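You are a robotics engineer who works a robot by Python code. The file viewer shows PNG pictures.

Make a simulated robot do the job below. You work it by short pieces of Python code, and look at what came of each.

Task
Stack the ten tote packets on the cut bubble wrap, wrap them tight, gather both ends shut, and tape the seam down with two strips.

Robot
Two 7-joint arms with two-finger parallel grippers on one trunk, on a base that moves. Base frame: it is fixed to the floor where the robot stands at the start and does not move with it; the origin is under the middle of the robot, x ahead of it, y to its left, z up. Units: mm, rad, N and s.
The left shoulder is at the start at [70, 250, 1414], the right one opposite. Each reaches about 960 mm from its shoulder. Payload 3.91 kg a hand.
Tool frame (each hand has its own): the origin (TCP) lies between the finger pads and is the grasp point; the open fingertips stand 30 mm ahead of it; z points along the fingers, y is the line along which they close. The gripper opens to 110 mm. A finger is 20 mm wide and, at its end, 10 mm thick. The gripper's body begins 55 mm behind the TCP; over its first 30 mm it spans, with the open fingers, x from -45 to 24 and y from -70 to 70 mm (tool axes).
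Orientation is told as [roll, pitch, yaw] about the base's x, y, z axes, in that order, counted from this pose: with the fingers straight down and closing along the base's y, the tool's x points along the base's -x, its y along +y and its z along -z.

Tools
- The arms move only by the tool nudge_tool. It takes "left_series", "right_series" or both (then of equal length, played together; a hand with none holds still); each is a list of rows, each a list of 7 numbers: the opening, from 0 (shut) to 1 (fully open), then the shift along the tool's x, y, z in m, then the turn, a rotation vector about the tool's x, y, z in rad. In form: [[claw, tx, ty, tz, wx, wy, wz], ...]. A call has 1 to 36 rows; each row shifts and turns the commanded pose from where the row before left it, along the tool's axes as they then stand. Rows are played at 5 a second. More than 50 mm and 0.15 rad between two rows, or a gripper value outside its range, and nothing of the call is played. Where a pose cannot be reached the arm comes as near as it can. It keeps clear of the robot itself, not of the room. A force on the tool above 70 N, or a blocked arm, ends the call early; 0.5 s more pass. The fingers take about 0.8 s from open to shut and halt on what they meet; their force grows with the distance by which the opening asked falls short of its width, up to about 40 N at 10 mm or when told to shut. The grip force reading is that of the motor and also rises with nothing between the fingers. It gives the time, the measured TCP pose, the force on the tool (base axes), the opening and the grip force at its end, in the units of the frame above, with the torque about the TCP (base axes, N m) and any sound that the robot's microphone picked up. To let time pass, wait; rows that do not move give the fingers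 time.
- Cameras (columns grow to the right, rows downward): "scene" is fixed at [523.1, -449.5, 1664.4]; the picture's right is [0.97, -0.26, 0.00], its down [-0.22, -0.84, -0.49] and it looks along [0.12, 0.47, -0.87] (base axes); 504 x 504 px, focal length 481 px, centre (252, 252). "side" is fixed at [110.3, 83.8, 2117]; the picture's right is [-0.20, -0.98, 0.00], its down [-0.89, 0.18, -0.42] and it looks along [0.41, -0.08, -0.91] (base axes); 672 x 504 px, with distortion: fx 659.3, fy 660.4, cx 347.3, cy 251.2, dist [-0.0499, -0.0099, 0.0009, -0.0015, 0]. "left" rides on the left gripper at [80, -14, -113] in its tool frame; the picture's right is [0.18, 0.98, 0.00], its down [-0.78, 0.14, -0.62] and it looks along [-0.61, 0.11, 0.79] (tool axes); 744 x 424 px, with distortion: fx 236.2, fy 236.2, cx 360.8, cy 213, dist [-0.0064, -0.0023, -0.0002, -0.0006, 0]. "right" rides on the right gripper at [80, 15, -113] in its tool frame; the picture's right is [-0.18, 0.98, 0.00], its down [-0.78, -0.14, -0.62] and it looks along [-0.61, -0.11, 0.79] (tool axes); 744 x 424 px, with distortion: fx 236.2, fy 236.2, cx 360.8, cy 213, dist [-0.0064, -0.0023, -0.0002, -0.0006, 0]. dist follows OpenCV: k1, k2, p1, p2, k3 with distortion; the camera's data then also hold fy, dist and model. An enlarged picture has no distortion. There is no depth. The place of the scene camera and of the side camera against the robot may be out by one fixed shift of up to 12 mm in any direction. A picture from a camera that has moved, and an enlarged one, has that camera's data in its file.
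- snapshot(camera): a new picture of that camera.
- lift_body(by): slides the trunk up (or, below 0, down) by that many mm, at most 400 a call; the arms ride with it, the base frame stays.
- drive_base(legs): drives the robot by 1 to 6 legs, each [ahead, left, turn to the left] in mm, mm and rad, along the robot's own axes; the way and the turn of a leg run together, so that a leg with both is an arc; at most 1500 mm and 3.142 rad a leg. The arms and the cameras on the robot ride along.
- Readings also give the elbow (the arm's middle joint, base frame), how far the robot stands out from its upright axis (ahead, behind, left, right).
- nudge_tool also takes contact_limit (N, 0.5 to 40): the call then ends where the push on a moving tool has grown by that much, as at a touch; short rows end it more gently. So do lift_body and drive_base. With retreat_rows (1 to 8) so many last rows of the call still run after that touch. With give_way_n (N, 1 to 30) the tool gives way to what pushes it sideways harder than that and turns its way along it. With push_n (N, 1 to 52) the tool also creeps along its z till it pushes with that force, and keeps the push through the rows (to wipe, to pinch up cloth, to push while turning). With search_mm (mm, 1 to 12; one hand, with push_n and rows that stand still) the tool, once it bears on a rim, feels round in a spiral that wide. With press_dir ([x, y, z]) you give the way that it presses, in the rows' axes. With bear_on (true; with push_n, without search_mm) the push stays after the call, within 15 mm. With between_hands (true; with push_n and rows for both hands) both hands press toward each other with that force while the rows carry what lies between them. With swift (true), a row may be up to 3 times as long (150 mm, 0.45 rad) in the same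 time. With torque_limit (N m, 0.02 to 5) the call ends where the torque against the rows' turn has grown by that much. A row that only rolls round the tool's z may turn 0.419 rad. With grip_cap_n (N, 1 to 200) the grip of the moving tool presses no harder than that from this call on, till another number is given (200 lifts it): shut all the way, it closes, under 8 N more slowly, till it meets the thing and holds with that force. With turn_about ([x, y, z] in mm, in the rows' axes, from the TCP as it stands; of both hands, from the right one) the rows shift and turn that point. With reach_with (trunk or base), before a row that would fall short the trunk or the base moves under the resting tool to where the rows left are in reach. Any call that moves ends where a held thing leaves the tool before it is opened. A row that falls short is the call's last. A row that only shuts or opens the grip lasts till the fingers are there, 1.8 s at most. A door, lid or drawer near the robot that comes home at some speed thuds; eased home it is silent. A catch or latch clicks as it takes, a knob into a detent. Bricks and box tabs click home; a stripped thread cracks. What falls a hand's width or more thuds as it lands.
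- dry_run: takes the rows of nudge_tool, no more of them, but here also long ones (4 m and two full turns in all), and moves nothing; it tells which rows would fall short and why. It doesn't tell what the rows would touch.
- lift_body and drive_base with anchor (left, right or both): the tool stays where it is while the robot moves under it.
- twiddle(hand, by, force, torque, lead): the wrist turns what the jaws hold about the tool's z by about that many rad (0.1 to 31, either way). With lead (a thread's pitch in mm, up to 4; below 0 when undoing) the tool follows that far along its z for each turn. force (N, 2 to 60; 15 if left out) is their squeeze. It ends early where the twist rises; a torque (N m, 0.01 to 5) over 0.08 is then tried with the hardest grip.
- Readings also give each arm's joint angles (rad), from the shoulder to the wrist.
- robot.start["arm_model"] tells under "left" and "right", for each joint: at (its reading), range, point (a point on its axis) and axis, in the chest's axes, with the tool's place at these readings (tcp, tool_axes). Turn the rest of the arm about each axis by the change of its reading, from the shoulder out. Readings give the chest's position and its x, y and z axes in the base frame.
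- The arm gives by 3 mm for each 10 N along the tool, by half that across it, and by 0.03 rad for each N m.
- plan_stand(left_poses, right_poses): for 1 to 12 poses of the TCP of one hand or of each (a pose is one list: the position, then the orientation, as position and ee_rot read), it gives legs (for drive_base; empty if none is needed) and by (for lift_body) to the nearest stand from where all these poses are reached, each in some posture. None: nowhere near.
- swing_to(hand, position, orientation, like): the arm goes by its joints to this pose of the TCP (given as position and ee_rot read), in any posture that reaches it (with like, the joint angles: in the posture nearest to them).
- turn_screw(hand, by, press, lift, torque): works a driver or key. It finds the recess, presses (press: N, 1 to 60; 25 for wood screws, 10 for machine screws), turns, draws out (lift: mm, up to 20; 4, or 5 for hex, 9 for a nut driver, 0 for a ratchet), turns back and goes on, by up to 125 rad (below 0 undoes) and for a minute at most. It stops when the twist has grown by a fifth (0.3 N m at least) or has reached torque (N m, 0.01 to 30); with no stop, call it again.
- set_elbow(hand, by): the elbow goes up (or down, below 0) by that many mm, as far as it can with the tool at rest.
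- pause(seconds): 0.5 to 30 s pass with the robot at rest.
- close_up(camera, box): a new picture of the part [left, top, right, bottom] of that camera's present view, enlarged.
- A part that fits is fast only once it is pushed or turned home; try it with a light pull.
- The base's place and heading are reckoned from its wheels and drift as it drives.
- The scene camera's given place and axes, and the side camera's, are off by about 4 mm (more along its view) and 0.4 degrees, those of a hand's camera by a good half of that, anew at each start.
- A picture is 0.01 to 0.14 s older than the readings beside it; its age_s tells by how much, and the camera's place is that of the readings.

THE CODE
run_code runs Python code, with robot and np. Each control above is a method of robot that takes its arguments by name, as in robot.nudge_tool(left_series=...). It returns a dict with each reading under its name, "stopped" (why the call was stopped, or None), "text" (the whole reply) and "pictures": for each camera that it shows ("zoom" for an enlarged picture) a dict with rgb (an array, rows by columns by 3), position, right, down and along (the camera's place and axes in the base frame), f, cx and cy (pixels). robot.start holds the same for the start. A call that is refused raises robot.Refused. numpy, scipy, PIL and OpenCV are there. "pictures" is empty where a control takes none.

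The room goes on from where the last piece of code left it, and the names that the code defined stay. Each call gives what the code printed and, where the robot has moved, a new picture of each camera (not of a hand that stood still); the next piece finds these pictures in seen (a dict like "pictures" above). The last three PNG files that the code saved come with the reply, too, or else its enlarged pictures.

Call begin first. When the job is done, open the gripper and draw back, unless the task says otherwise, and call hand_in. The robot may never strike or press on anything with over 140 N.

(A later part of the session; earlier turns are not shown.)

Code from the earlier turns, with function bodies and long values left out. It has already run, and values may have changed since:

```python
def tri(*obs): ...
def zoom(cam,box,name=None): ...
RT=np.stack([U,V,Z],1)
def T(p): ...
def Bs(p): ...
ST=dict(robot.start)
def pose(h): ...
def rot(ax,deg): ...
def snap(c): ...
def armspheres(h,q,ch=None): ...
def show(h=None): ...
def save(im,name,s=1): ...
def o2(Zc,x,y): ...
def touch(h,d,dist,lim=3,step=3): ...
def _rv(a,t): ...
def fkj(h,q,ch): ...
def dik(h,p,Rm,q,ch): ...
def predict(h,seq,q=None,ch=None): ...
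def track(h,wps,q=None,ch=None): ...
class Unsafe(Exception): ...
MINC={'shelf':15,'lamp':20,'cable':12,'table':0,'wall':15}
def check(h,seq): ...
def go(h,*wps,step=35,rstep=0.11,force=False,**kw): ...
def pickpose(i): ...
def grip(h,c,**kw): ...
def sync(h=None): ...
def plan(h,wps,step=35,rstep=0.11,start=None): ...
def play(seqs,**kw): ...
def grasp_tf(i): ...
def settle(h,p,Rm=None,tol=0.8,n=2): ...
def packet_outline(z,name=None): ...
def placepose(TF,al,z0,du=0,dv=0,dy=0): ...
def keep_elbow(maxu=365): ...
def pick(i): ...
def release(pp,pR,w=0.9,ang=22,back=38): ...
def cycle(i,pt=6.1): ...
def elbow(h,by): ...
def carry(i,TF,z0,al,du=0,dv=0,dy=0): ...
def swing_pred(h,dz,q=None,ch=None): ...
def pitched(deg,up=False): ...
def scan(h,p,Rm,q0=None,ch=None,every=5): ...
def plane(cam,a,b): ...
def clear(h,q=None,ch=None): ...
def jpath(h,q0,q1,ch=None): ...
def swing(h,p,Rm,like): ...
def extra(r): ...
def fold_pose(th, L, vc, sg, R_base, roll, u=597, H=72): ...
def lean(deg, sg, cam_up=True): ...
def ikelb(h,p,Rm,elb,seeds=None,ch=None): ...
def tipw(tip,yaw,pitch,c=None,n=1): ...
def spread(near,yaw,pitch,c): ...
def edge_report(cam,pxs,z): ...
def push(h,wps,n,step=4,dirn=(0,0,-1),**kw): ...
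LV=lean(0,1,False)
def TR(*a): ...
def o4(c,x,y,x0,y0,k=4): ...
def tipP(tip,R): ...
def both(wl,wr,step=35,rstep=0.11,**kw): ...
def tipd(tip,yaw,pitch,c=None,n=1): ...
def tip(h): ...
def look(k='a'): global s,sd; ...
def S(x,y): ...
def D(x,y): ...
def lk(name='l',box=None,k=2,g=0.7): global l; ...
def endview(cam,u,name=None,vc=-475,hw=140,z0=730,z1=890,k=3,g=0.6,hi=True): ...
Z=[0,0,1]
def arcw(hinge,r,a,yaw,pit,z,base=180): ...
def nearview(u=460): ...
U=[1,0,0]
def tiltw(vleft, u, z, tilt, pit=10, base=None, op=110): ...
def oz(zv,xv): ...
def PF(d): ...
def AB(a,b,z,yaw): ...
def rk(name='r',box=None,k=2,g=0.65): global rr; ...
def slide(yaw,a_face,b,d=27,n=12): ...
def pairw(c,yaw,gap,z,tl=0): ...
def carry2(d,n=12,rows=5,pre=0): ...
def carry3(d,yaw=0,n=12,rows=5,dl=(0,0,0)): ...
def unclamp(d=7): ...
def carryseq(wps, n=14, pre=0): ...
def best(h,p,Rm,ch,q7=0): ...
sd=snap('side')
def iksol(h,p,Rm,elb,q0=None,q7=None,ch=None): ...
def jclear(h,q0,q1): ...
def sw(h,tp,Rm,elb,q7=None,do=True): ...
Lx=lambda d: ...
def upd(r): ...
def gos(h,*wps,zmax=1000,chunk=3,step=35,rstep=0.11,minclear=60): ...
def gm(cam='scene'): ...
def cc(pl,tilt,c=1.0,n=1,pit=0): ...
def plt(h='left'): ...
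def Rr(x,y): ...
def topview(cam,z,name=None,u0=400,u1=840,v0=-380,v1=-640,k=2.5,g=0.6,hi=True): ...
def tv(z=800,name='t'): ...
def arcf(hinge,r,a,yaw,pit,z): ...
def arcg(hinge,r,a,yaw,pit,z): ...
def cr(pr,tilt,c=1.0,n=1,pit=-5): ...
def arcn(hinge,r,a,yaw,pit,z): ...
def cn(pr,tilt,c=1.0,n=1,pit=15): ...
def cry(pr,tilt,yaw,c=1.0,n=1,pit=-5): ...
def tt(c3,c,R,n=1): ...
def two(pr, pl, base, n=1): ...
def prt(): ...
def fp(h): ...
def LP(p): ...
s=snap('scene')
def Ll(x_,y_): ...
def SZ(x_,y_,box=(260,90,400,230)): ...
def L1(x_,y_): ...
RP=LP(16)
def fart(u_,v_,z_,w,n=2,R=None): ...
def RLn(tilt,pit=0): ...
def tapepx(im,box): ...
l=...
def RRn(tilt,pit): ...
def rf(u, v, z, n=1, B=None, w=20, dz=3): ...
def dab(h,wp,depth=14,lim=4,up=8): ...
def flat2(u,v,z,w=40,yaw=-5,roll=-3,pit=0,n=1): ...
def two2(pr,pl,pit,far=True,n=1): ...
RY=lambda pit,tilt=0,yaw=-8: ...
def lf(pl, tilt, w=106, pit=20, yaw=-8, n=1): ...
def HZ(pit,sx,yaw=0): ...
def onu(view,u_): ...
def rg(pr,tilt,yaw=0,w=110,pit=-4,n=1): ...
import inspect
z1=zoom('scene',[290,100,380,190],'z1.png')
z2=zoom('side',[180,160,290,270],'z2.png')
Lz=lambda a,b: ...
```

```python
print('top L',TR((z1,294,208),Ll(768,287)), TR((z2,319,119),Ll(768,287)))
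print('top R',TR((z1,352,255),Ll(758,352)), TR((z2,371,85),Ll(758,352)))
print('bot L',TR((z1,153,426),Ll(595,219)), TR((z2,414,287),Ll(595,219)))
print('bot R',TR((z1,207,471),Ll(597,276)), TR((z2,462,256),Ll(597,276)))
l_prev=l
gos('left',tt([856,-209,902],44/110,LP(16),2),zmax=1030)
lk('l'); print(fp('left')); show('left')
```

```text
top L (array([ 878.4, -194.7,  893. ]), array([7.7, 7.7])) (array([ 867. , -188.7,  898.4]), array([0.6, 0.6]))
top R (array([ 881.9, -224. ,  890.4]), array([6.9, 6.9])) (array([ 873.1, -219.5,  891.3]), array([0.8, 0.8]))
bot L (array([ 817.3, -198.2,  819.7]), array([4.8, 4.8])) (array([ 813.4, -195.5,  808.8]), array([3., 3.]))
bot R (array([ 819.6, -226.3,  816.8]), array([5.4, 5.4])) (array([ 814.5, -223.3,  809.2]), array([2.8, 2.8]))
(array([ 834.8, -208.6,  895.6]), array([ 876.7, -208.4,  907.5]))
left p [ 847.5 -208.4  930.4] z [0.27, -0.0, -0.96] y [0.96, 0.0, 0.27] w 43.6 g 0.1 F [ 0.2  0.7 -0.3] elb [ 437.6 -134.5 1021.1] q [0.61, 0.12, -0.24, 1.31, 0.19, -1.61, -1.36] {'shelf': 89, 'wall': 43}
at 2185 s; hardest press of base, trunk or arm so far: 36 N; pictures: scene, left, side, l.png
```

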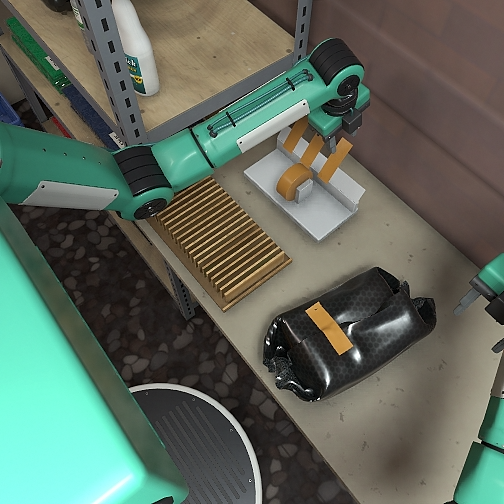

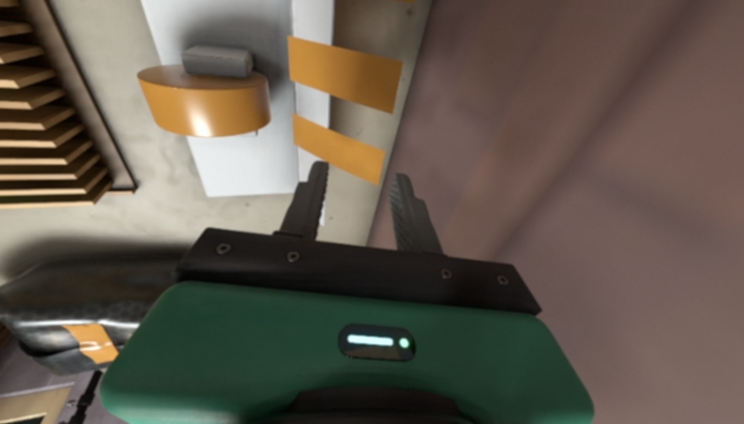

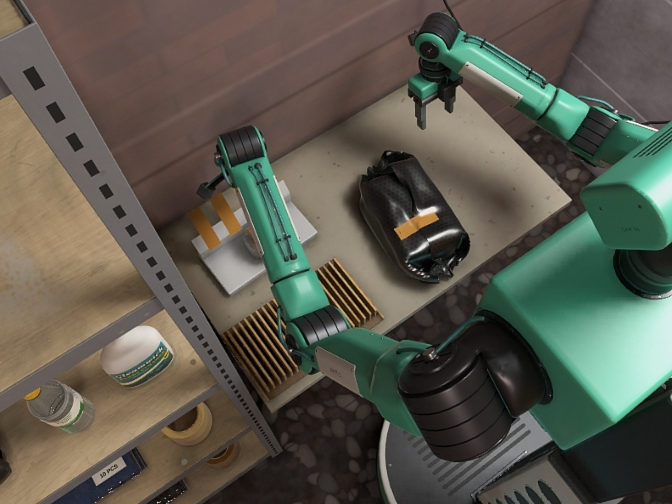

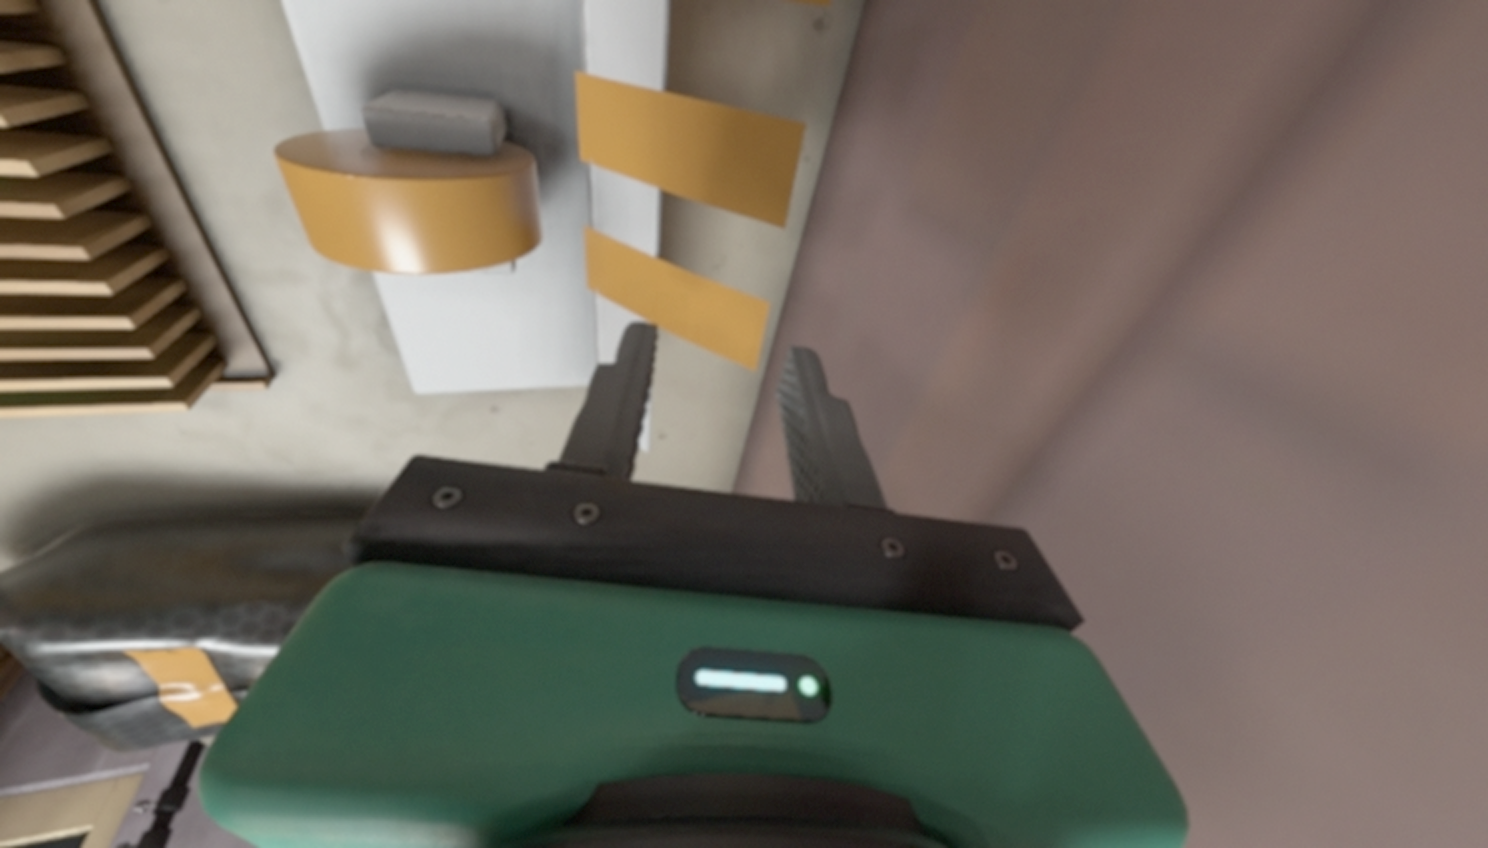

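```python
v2=-208.5
go('left',fart(886,v2,900,44,2),fart(886,v2,885,44,2),fart(885,v2,869,44,2),step=12)
print(fp('left')); show('left')
lk('l',box=[260,60,480,240],k=5)
z1=zoom('scene',[300,110,380,190],'z1.png')
```

```text
(array([ 844.2, -206.5,  855.3]), array([ 886.1, -206.4,  867.3]))
left p [ 856.9 -206.4  890.1] z [0.28, -0.0, -0.96] y [0.96, 0.0, 0.28] w 43.6 g 0.1 F [ 0.4  0.2 -0.2] elb [ 439.5 -140.4 1018. ] q [0.62, 0.11, -0.26, 1.2, 0.19, -1.5, -1.37] {'shelf': 91, 'wall': 33}
at 2186 s; hardest press of base, trunk or arm so far: 36 N; pictures: scene, left, side, l.png, z1.png
```

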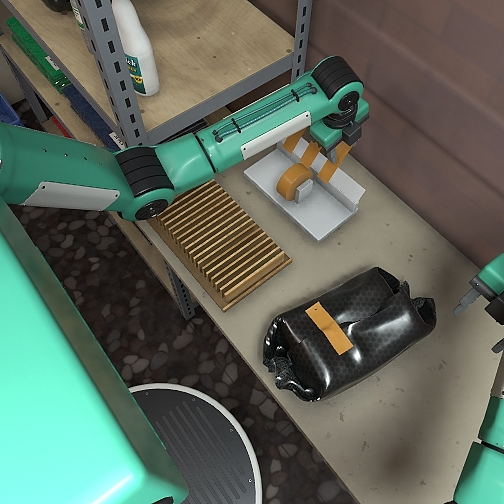

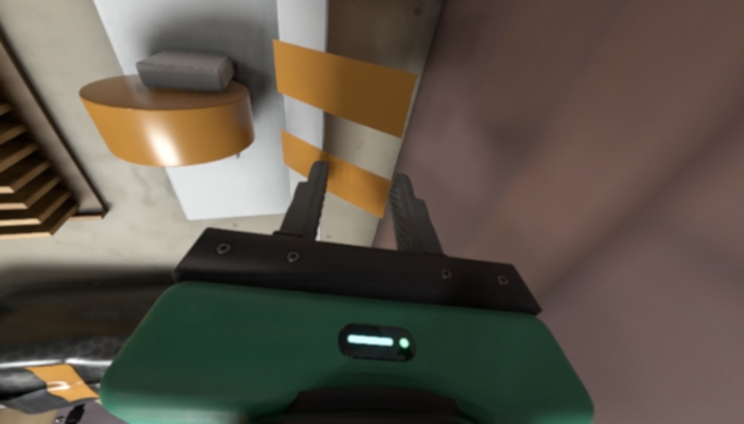

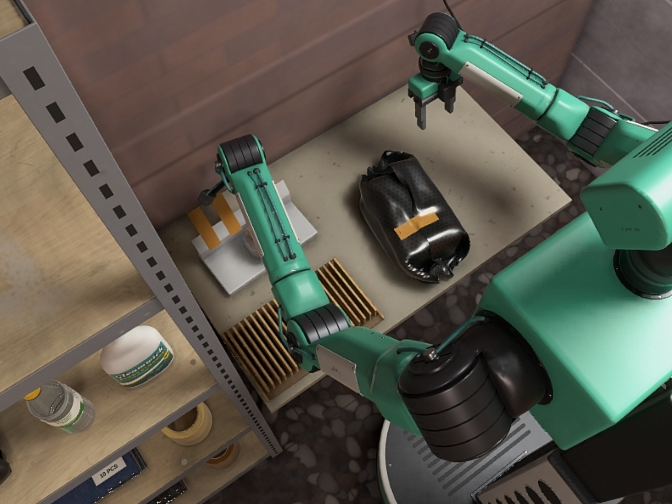

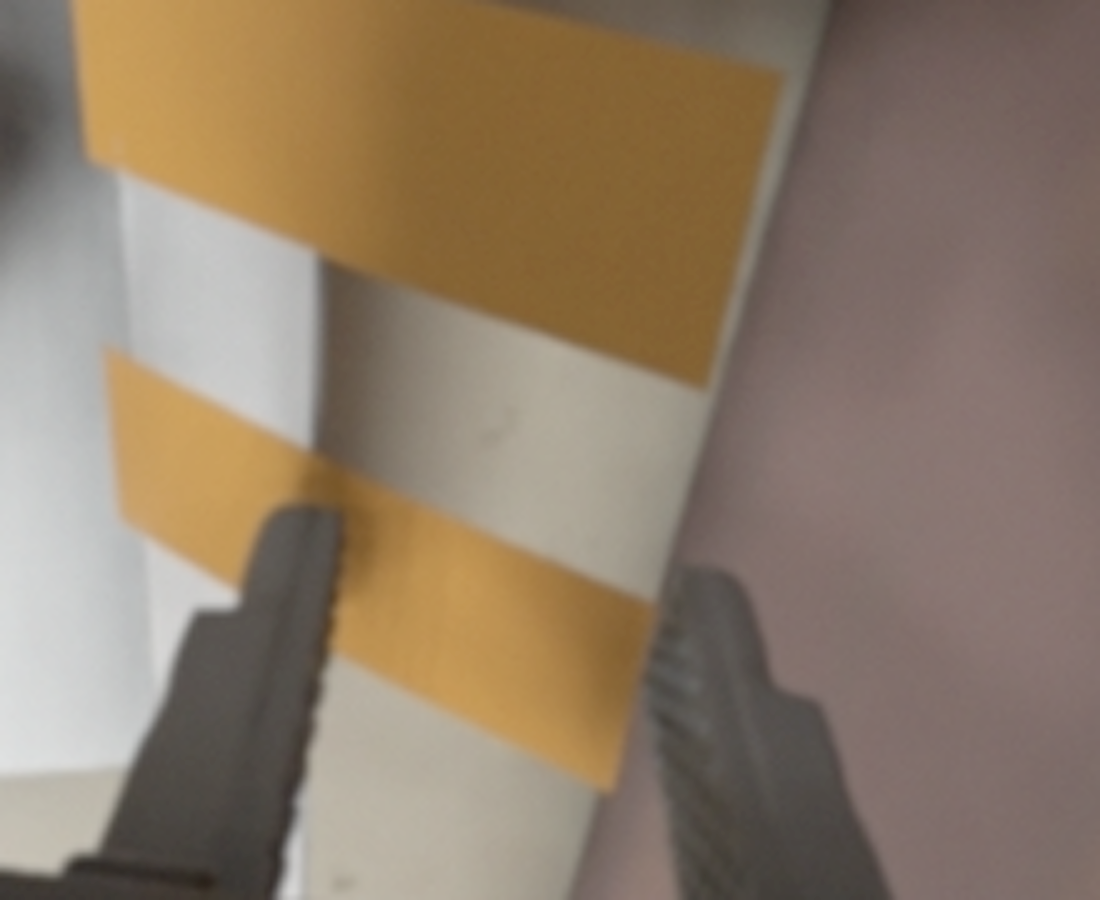

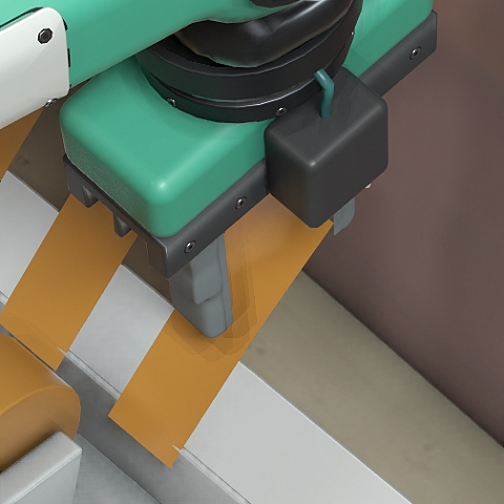

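```python
v2=-209.5
go('left',fart(880,v2,869,40),fart(871,v2,876,32),fart(859,v2,882,20),fart(853,v2,882,10),fart(849,v2,882,0),step=12)
grip('left',0.0)
print(fp('left')); show('left')
lk('l',box=[260,60,480,240],k=5)
z1=zoom('scene',[300,110,380,190],'z1.png')
```

```text
(array([ 848. , -210.7,  880.8]), array([ 849.6, -210.7,  881.2]))
left p [ 840.7 -210.7  909.9] z [0.27, 0.0, -0.96] y [0.96, 0.0, 0.27] w 1.7 g 40.5 F [-1.2 -1.4 -2.7] elb [ 429.6 -134.8 1014.8] q [0.59, 0.12, -0.26, 1.3, 0.19, -1.57, -1.35] {'shelf': 92, 'wall': 48}
at 2190 s; hardest press of base, trunk or arm so far: 36 N; pictures: scene, left, side, l.png, z1.png
```

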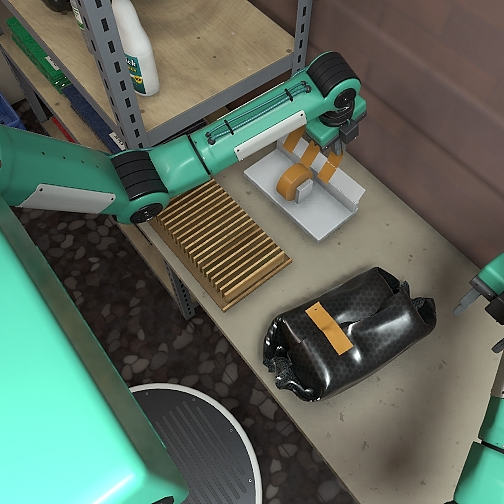

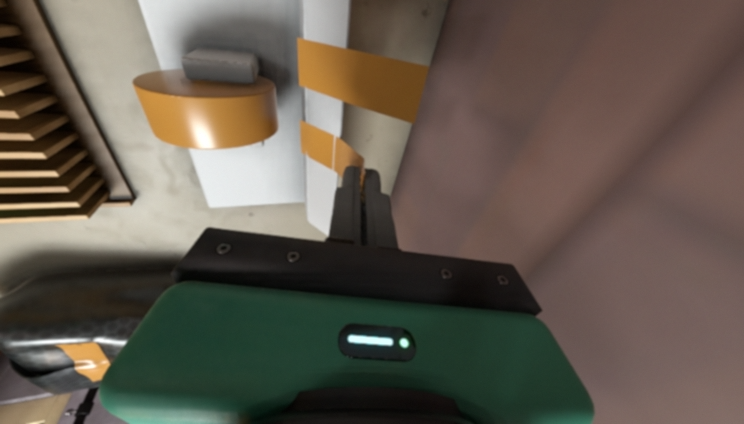

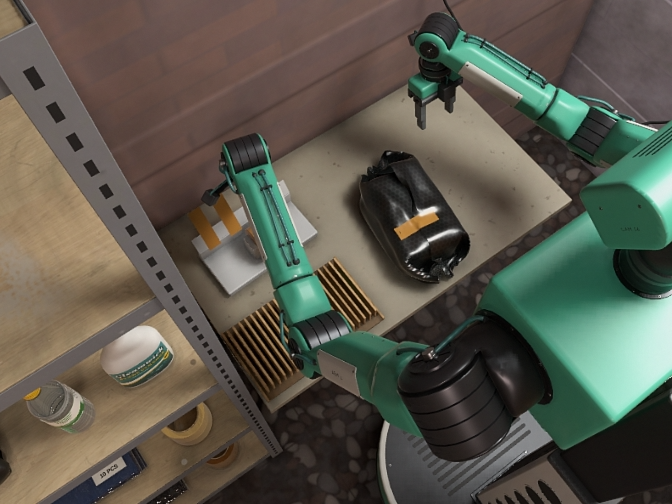

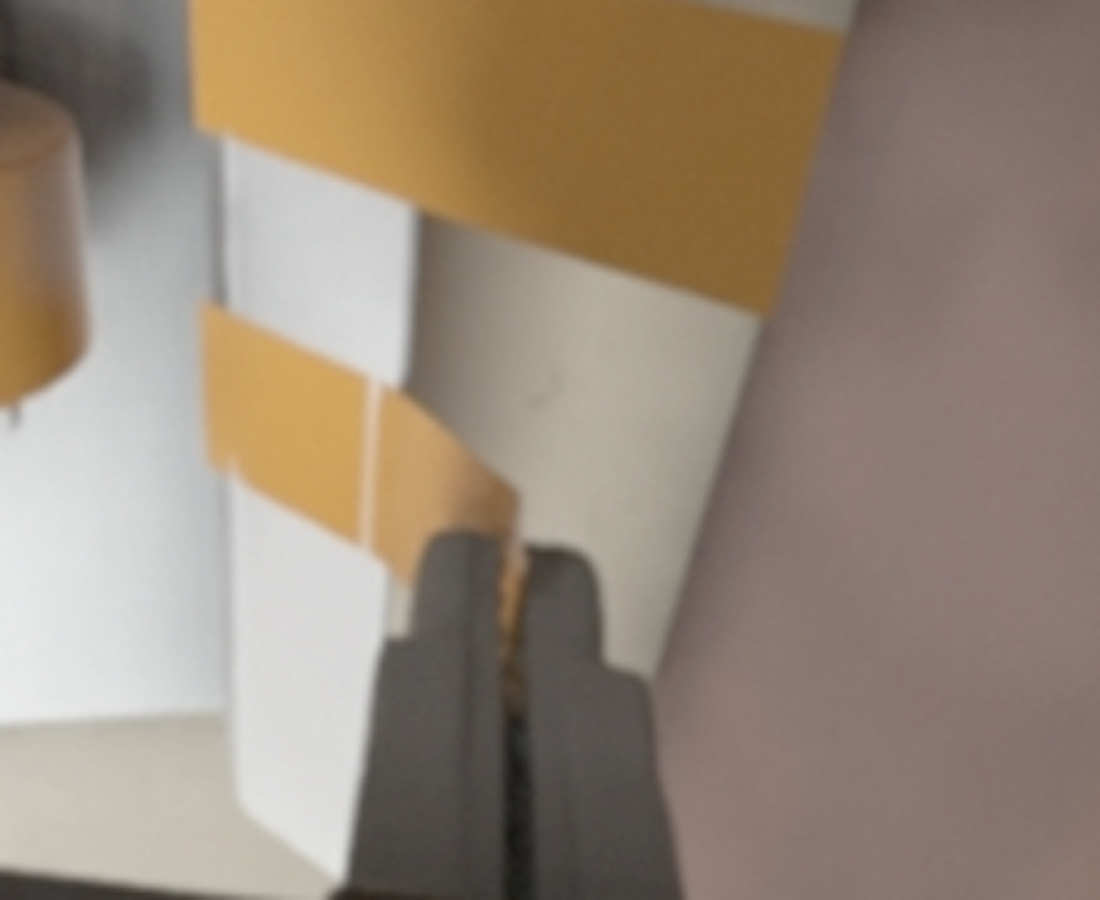

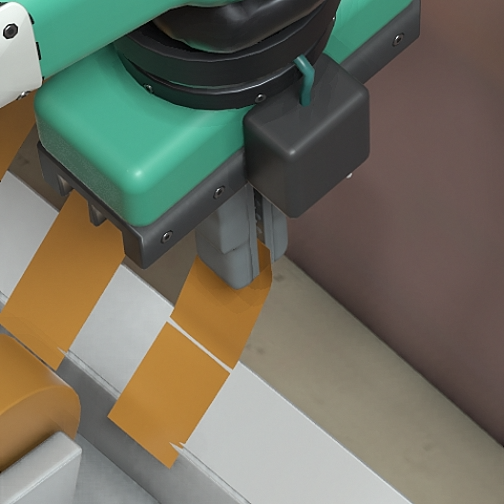

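```python
v2=-210.5
for (a,b) in [(836,884),(823,886),(811,888),(799,890),(788,895),(780,904),(777,928)]:
    r=go('left',fart(a,v2,b,0,2),step=8)
    print(a,b,np.round(T(ST['left_force']),1),r['stopped'],ST['left_opening'] if 'left_opening' in ST else '')
    if r['stopped']: break
show('left')
lk('l',box=[200,20,520,260],k=4)
z1=zoom('scene',[260,110,380,230],'z1.png')
```

```text
836 884 [ 0.4  0.1 -0.3] None 
823 886 [ 0.6 -0.2 -0.1] None 
811 888 [ 0.5 -1.2 -0.2] None 
799 890 [ 0.2 -0.2 -2.6] None 
788 895 [ 0.4 -0.1 -0.4] None 
780 904 [-0.5  0.   1. ] None 
777 928 [ 0.6 -0.2  0.4] None 
left p [ 768.6 -210.5  955.9] z [0.28, -0.0, -0.96] y [0.96, -0.0, 0.28] w 1.3 g 40.1 F [ 0.6 -0.2  0.4] elb [ 387.6 -117.6  987.7] q [0.46, 0.16, -0.24, 1.65, 0.2, -1.78, -1.31] {'shelf': 97}
at 2197 s; hardest press of base, trunk or arm so far: 36 N; pictures: scene, left, side, l.png, z1.png
```

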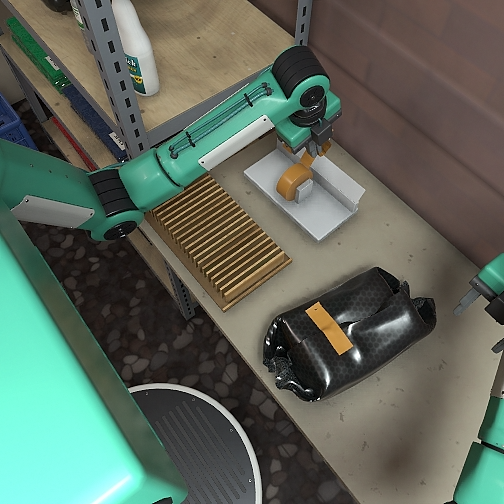

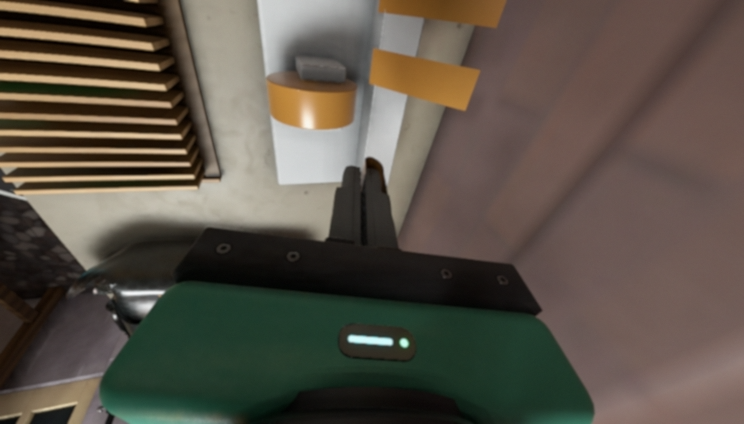

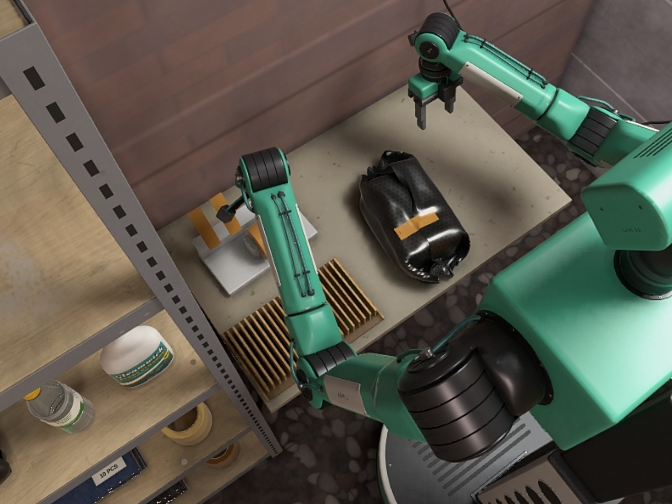

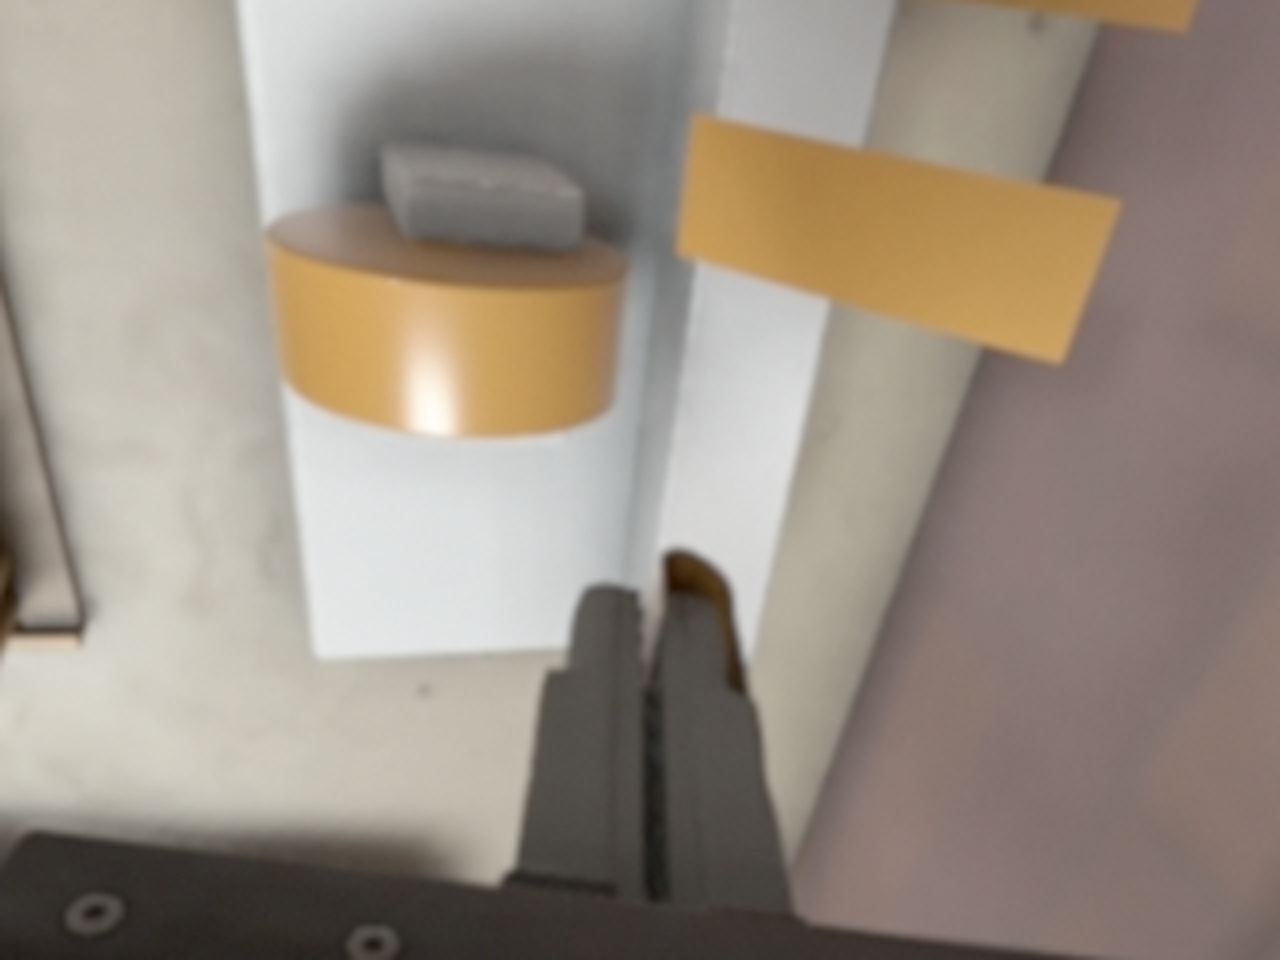

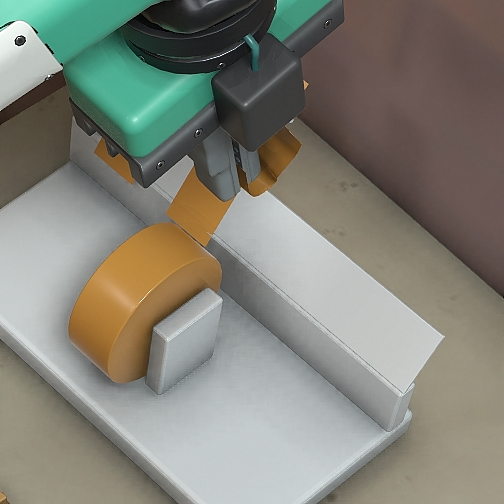

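```python
z0=zoom('scene',[305,130,345,170],'z0.png')
gos('left',fart(745,-275,945,0,3),zmax=975)
z1=zoom('scene',[290,150,380,240],'z1.png')
rk('r')
show('left')
```

```text
left p [ 736.4 -273.3  973.2] z [0.28, -0.0, -0.96] y [0.96, -0.0, 0.28] w 1.3 g 39.5 F [-0.6 -0.2  0.2] elb [ 377.4 -154.9  981.9] q [0.43, 0.07, -0.32, 1.74, 0.12, -1.86, -1.23] {}
at 2199 s; hardest press of base, trunk or arm so far: 36 N; pictures: scene, left, side, z0.png, z1.png, r.png
```

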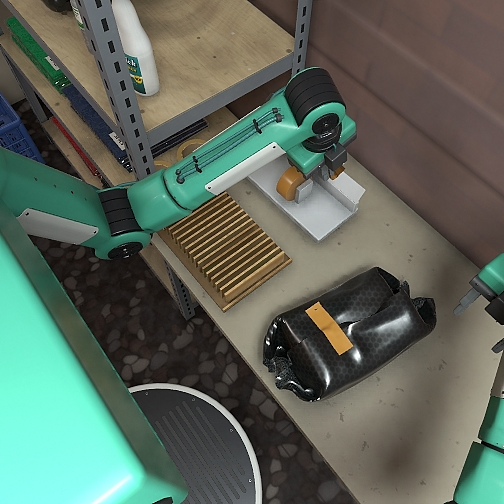

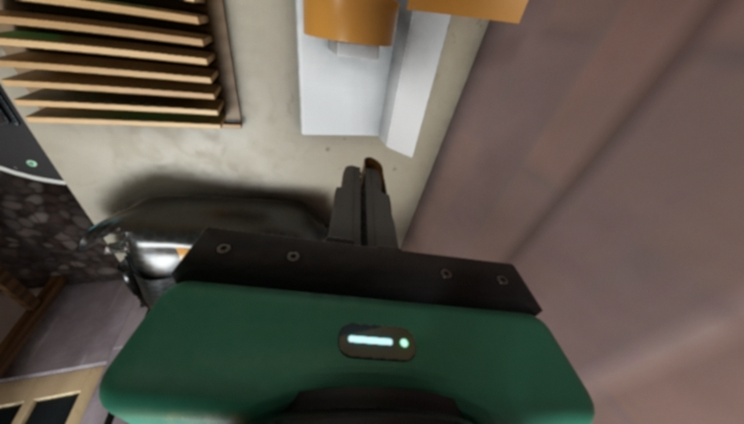

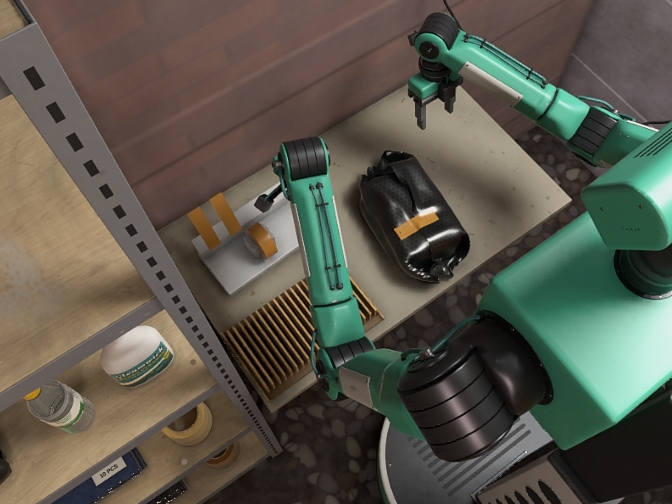

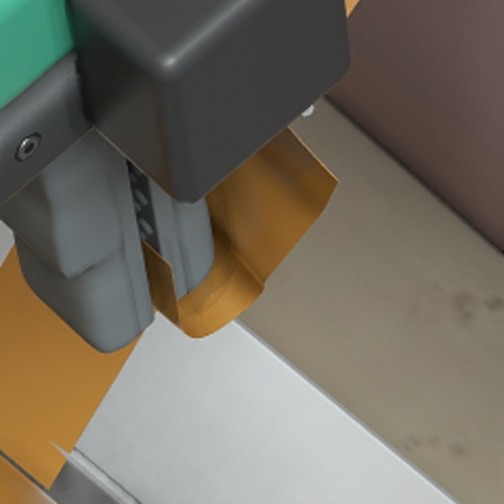

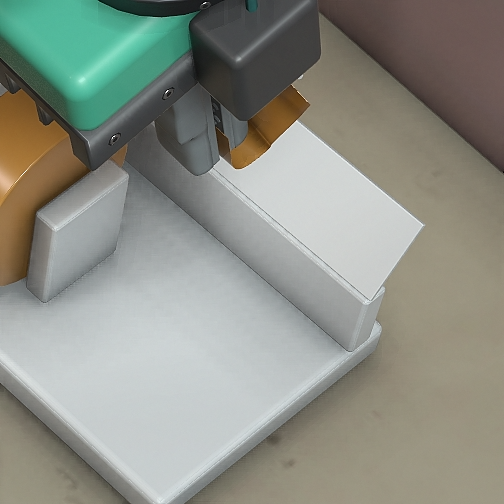

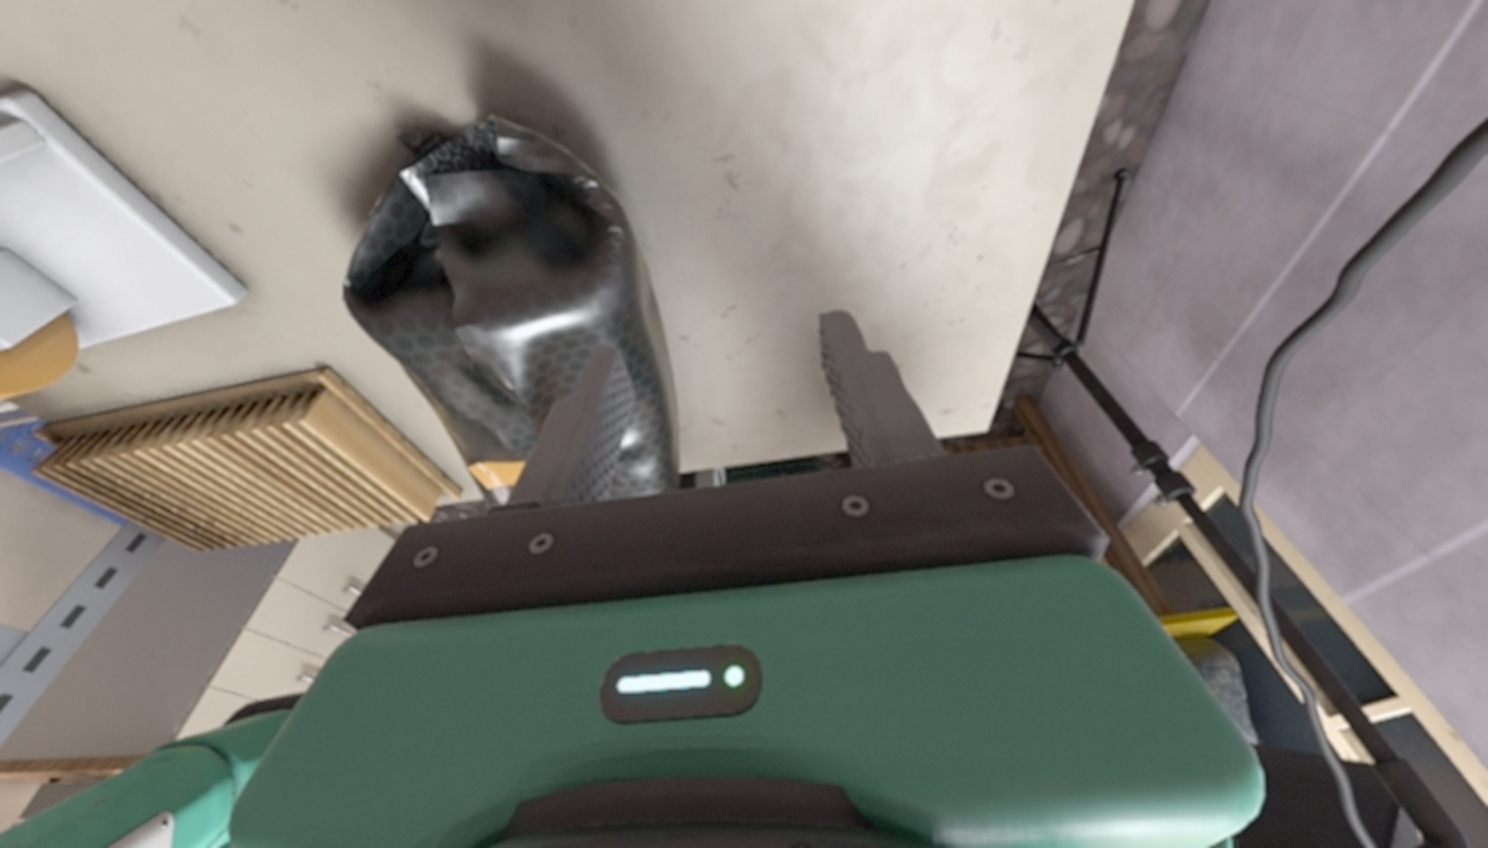

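```python
print('scene',T(s['position']),'side',T(sd['position']))
print('chest',ST['chest_position'] if 'chest_position' in ST else [k for k in ST.keys()])
print(MINC)
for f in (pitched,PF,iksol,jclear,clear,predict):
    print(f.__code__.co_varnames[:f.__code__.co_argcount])
print(np.round(pitched(60),2).T, np.round(PF(-10),2).T)
for tp,Rm,q7 in [([680,-380,960],pitched(60),0.4),([680,-380,960],rot(Z,-30)@pitched(65),0.4),([680,-400,960],rot(Z,-45)@pitched(70),0.4),([700,-420,960],rot(U,-60)@LV,-1)]:
    try: sw('left',tp,Rm,[280,-150,950],q7=q7,do=False)
    except Exception as e: print('no',e)
```

```text
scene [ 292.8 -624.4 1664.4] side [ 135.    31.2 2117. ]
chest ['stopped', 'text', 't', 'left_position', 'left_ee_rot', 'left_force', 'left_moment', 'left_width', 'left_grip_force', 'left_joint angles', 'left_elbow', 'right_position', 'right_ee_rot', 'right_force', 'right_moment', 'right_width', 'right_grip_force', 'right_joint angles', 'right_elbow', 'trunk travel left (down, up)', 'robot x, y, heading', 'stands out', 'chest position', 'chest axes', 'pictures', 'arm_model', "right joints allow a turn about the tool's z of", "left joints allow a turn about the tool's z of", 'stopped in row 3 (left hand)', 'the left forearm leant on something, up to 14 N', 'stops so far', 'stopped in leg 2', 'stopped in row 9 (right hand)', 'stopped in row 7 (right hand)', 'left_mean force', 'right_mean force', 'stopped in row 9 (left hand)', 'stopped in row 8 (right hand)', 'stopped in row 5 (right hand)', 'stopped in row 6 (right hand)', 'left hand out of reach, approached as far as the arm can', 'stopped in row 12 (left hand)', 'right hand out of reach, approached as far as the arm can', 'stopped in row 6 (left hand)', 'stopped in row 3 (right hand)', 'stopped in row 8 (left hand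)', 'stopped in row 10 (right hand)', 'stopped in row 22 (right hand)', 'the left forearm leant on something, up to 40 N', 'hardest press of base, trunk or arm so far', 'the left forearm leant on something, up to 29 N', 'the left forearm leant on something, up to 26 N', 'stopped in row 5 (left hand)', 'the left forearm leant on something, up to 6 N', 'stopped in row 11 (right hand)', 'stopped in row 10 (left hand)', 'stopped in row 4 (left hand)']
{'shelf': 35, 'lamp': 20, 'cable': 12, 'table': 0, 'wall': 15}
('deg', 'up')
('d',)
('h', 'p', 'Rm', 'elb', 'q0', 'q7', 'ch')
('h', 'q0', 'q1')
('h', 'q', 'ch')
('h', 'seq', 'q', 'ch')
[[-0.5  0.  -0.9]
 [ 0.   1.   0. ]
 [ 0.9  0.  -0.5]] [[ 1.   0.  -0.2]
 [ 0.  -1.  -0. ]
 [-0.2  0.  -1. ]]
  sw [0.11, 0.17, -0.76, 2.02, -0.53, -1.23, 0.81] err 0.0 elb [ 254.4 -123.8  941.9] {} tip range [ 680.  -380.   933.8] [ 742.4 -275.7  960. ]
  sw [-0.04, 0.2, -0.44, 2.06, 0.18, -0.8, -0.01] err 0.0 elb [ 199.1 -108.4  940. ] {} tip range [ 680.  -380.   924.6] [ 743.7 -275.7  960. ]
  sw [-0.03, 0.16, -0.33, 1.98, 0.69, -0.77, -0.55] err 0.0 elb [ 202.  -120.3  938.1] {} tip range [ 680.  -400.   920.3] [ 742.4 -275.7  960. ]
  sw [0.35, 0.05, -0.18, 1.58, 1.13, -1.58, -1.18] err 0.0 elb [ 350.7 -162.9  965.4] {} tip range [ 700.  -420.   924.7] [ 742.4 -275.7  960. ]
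at 2199 s; hardest press of base, trunk or arm so far: 36 N; pictures: none, as the robot has not moved
```

```python
def frame(z,xw):
    z=np.array(z,float);z/=np.linalg.norm(z);x_=np.array(xw,float);x_-=z*(x_@z);x_/=np.linalg.norm(x_);return np.column_stack([x_,np.cross(z,x_),z])
RA=frame([0.2,-0.9,-0.35],[0.4,0.25,-0.85]);print(np.round(RA,2).T)
sw('left',[690,-430,965],RA,[300,-150,950],q7=-1.0)
show('left')
s=snap('scene')
def pj(pic,p):
    d=Bs(np.array(p,float))-np.array(pic['position']); return np.array([pic['cx']+pic['f']*(d@pic['right'])/(d@pic['along']),pic['cy']+pic['f']*(d@pic['down'])/(d@pic['along'])])
c=pj(s,pose('left')[0]);print(c)
z1=zoom('scene',[c[0]-42,c[1]-42,c[0]+42,c[1]+42],'z1.png')
```

```text
[[ 0.4  0.4 -0.8]
 [ 0.9  0.   0.4]
 [ 0.2 -0.9 -0.3]]
  sw [0.21, 0.08, -0.21, 1.7, 1.2, -1.29, -1.58] err 0.0 elb [ 296.3 -149.   947.8] {} tip range [ 690.  -430.   921.8] [ 742.4 -275.7  965. ]
left p [ 684.1 -402.5  977.1] z [0.2, -0.91, -0.36] y [0.9, 0.03, 0.43] w 1.3 g 40.2 F [-0.8 -0.5  0.3] elb [ 297.  -140.5  949.4] q [0.21, 0.1, -0.22, 1.72, 1.2, -1.28, -1.56] {}
[350.3 233.4]
at 2201 s; hardest press of base, trunk or arm so far: 36 N; pictures: scene, left, side, z1.png
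```

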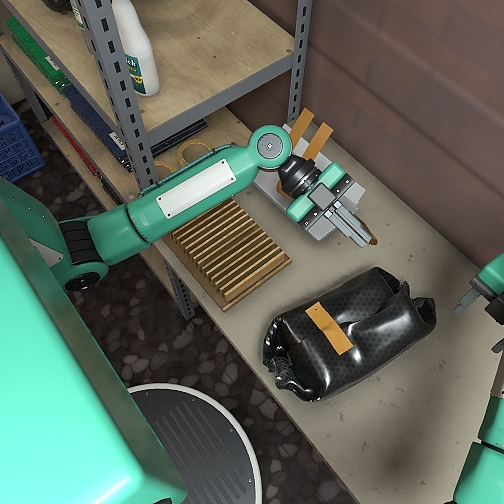

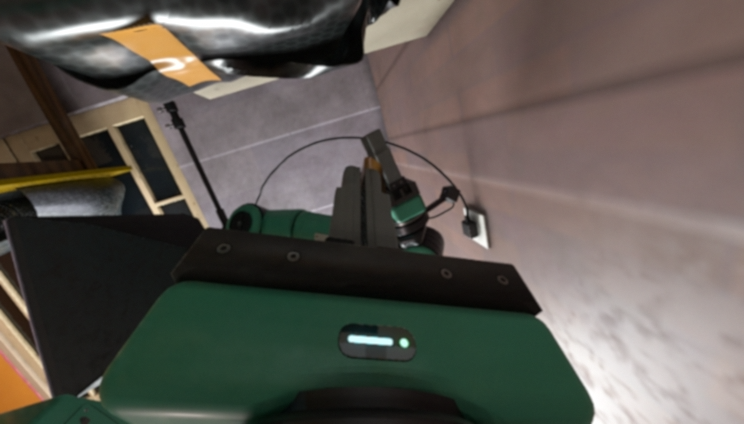

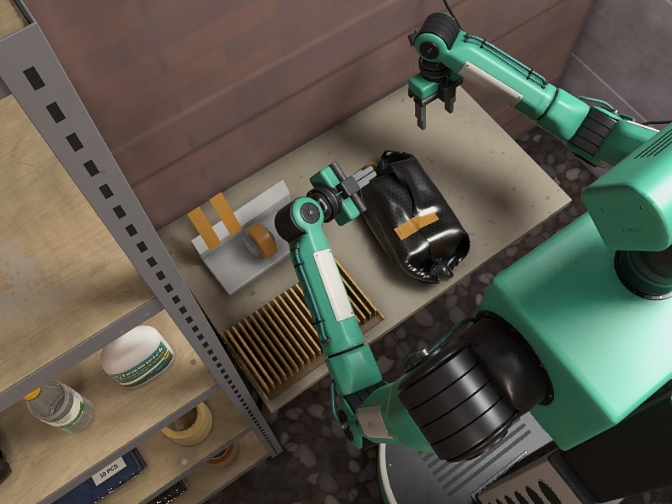

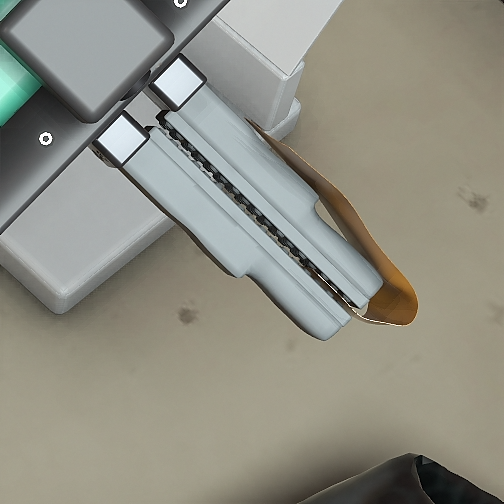

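```python
zA=z1;PA=pose('left')
RB=RA@rot(Z,80)
go('left',(pose('left')[0],RB),rstep=0.14)
show('left')
c=pj(s,pose('left')[0])
zB=zoom('scene',[c[0]-42,c[1]-42,c[0]+42,c[1]+42],'z1.png');PB=pose('left')
c=pj(sd,pose('left')[0])
zC=zoom('side',[c[0]-56,c[1]-42,c[0]+56,c[1]+42],'z2.png')
```

```text
left p [ 683.7 -402.   975.5] z [0.2, -0.91, -0.35] y [-0.23, -0.39, 0.89] w 1.3 g 40.3 F [ 0.6 -0.2  0.7] elb [307.1 -92.6 960.1] q [0.25, 0.24, -0.37, 1.71, 1.31, -1.12, -2.92] {'shelf': 111}
at 2203 s; hardest press of base, trunk or arm so far: 36 N; pictures: scene, left, side, z1.png, z2.png
```

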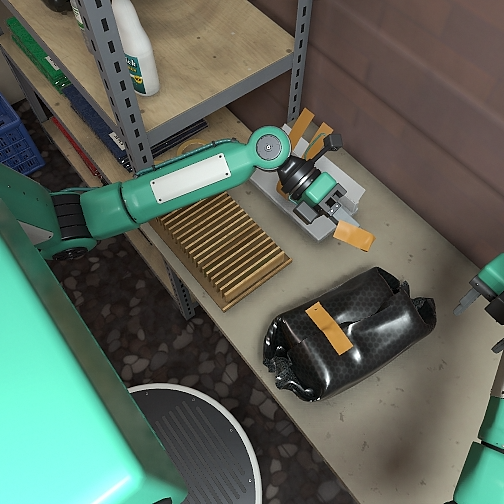

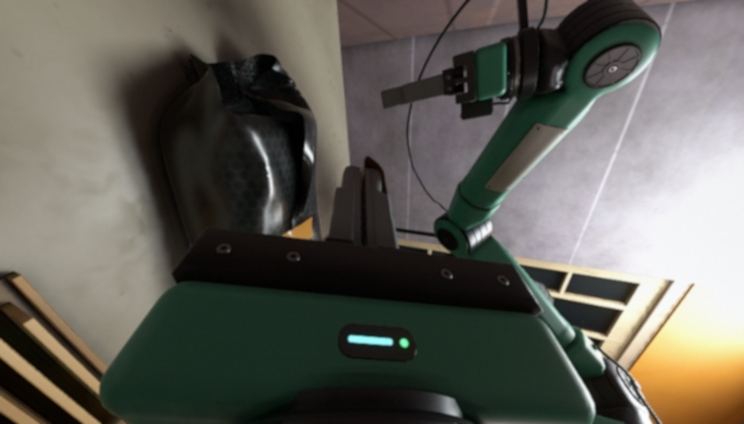

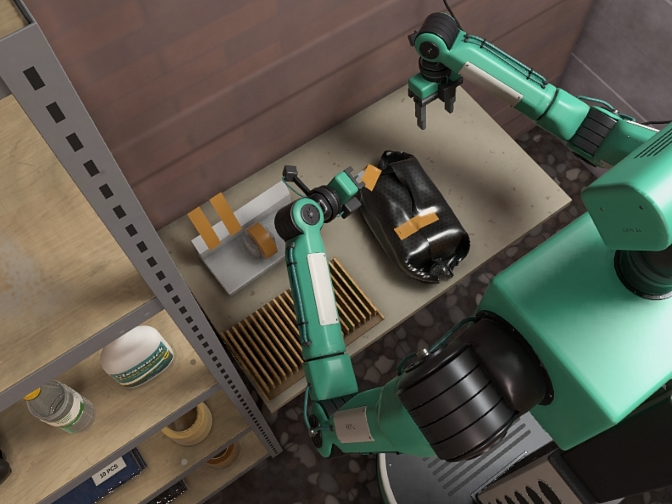

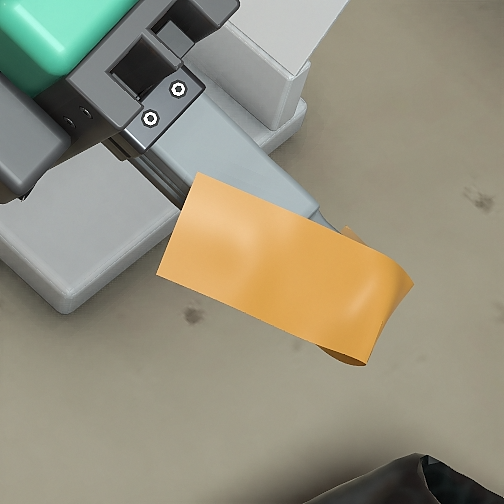

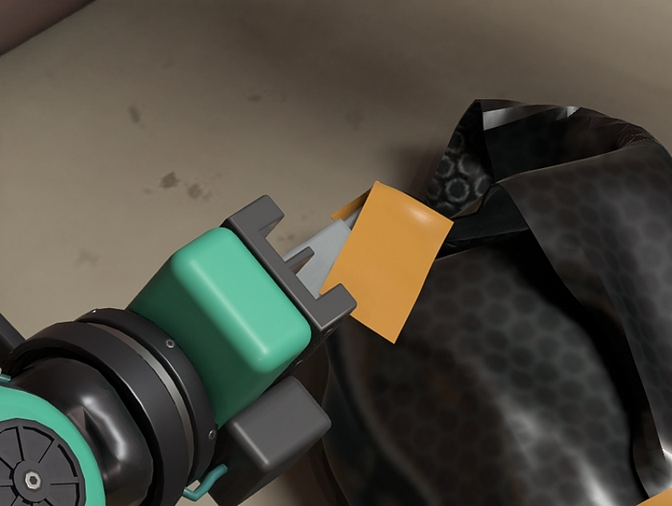

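```python
def rayT(pic,px,py,P):
    o=T(np.array(pic['position'],float)); d=np.array(pic['along'])+np.array(pic['right'])*(px-pic['cx'])/pic['f']+np.array(pic['down'])*(py-pic['cy'])/pic['f']
    d=RT.T@d; d/=np.linalg.norm(d); return P[1].T@(o-P[0]),P[1].T@d
def meet(rays):
    A=np.zeros((3,3));b=np.zeros(3)
    for o,d in rays: M=np.eye(3)-np.outer(d,d);A+=M;b+=M@o
    p=np.linalg.solve(A,b);return np.round(p,1),[round(float(np.linalg.norm((np.eye(3)-np.outer(d,d))@(p-o))),1) for o,d in rays]
def pjT(pic,pt,P): return np.round(pj(pic,P[0]+P[1]@np.array(pt,float)))
print(np.round(RT,2), T(np.array([0,0,0.])))
# reference: where do known tool points project
for nm,pic,P in (('A',zA,PA),('B',zB,PB),('C',zC,PB)):
    print(nm,'tip near-x edge',pjT(pic,[-10,0,30],P),'root',pjT(pic,[-10,0,-45],P),'root outer',pjT(pic,[0,14,-48],P))
print('corner1',meet([rayT(zA,247,119,PA),rayT(zB,157,274,PB)]),meet([rayT(zC,395,344,PB),rayT(zB,157,274,PB)]))
print('corner2',meet([rayT(zC,321,292,PB),rayT(zB,198,172,PB)]))
print('loop1',meet([rayT(zA,412,322,PA),rayT(zB,366,364,PB)]))
```

```text
[[ 0.9 -0.4  0. ]
 [ 0.4  0.9  0. ]
 [ 0.   0.   1. ]] [0. 0. 0.]
A tip near-x edge [339. 331.] root [141. 144.] root outer [164. 100.]
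B tip near-x edge [311. 356.] root [115. 174.] root outer [142. 134.]
C tip near-x edge [413. 241.] root [277. 335.] root outer [271. 295.]
corner1 (array([-27.2,  23.4, -25.6]), [5.2, 5.2]) (array([-31.8,  16.4, -20.4]), [5.4, 5.4])
corner2 (array([ -3.5,  16.7, -30.9]), [5.5, 5.5])
loop1 (array([-5.2, 15.5, 41.8]), [2.1, 2.1])
at 2203 s; hardest press of base, trunk or arm so far: 36 N; pictures: none, as the robot has not moved
```

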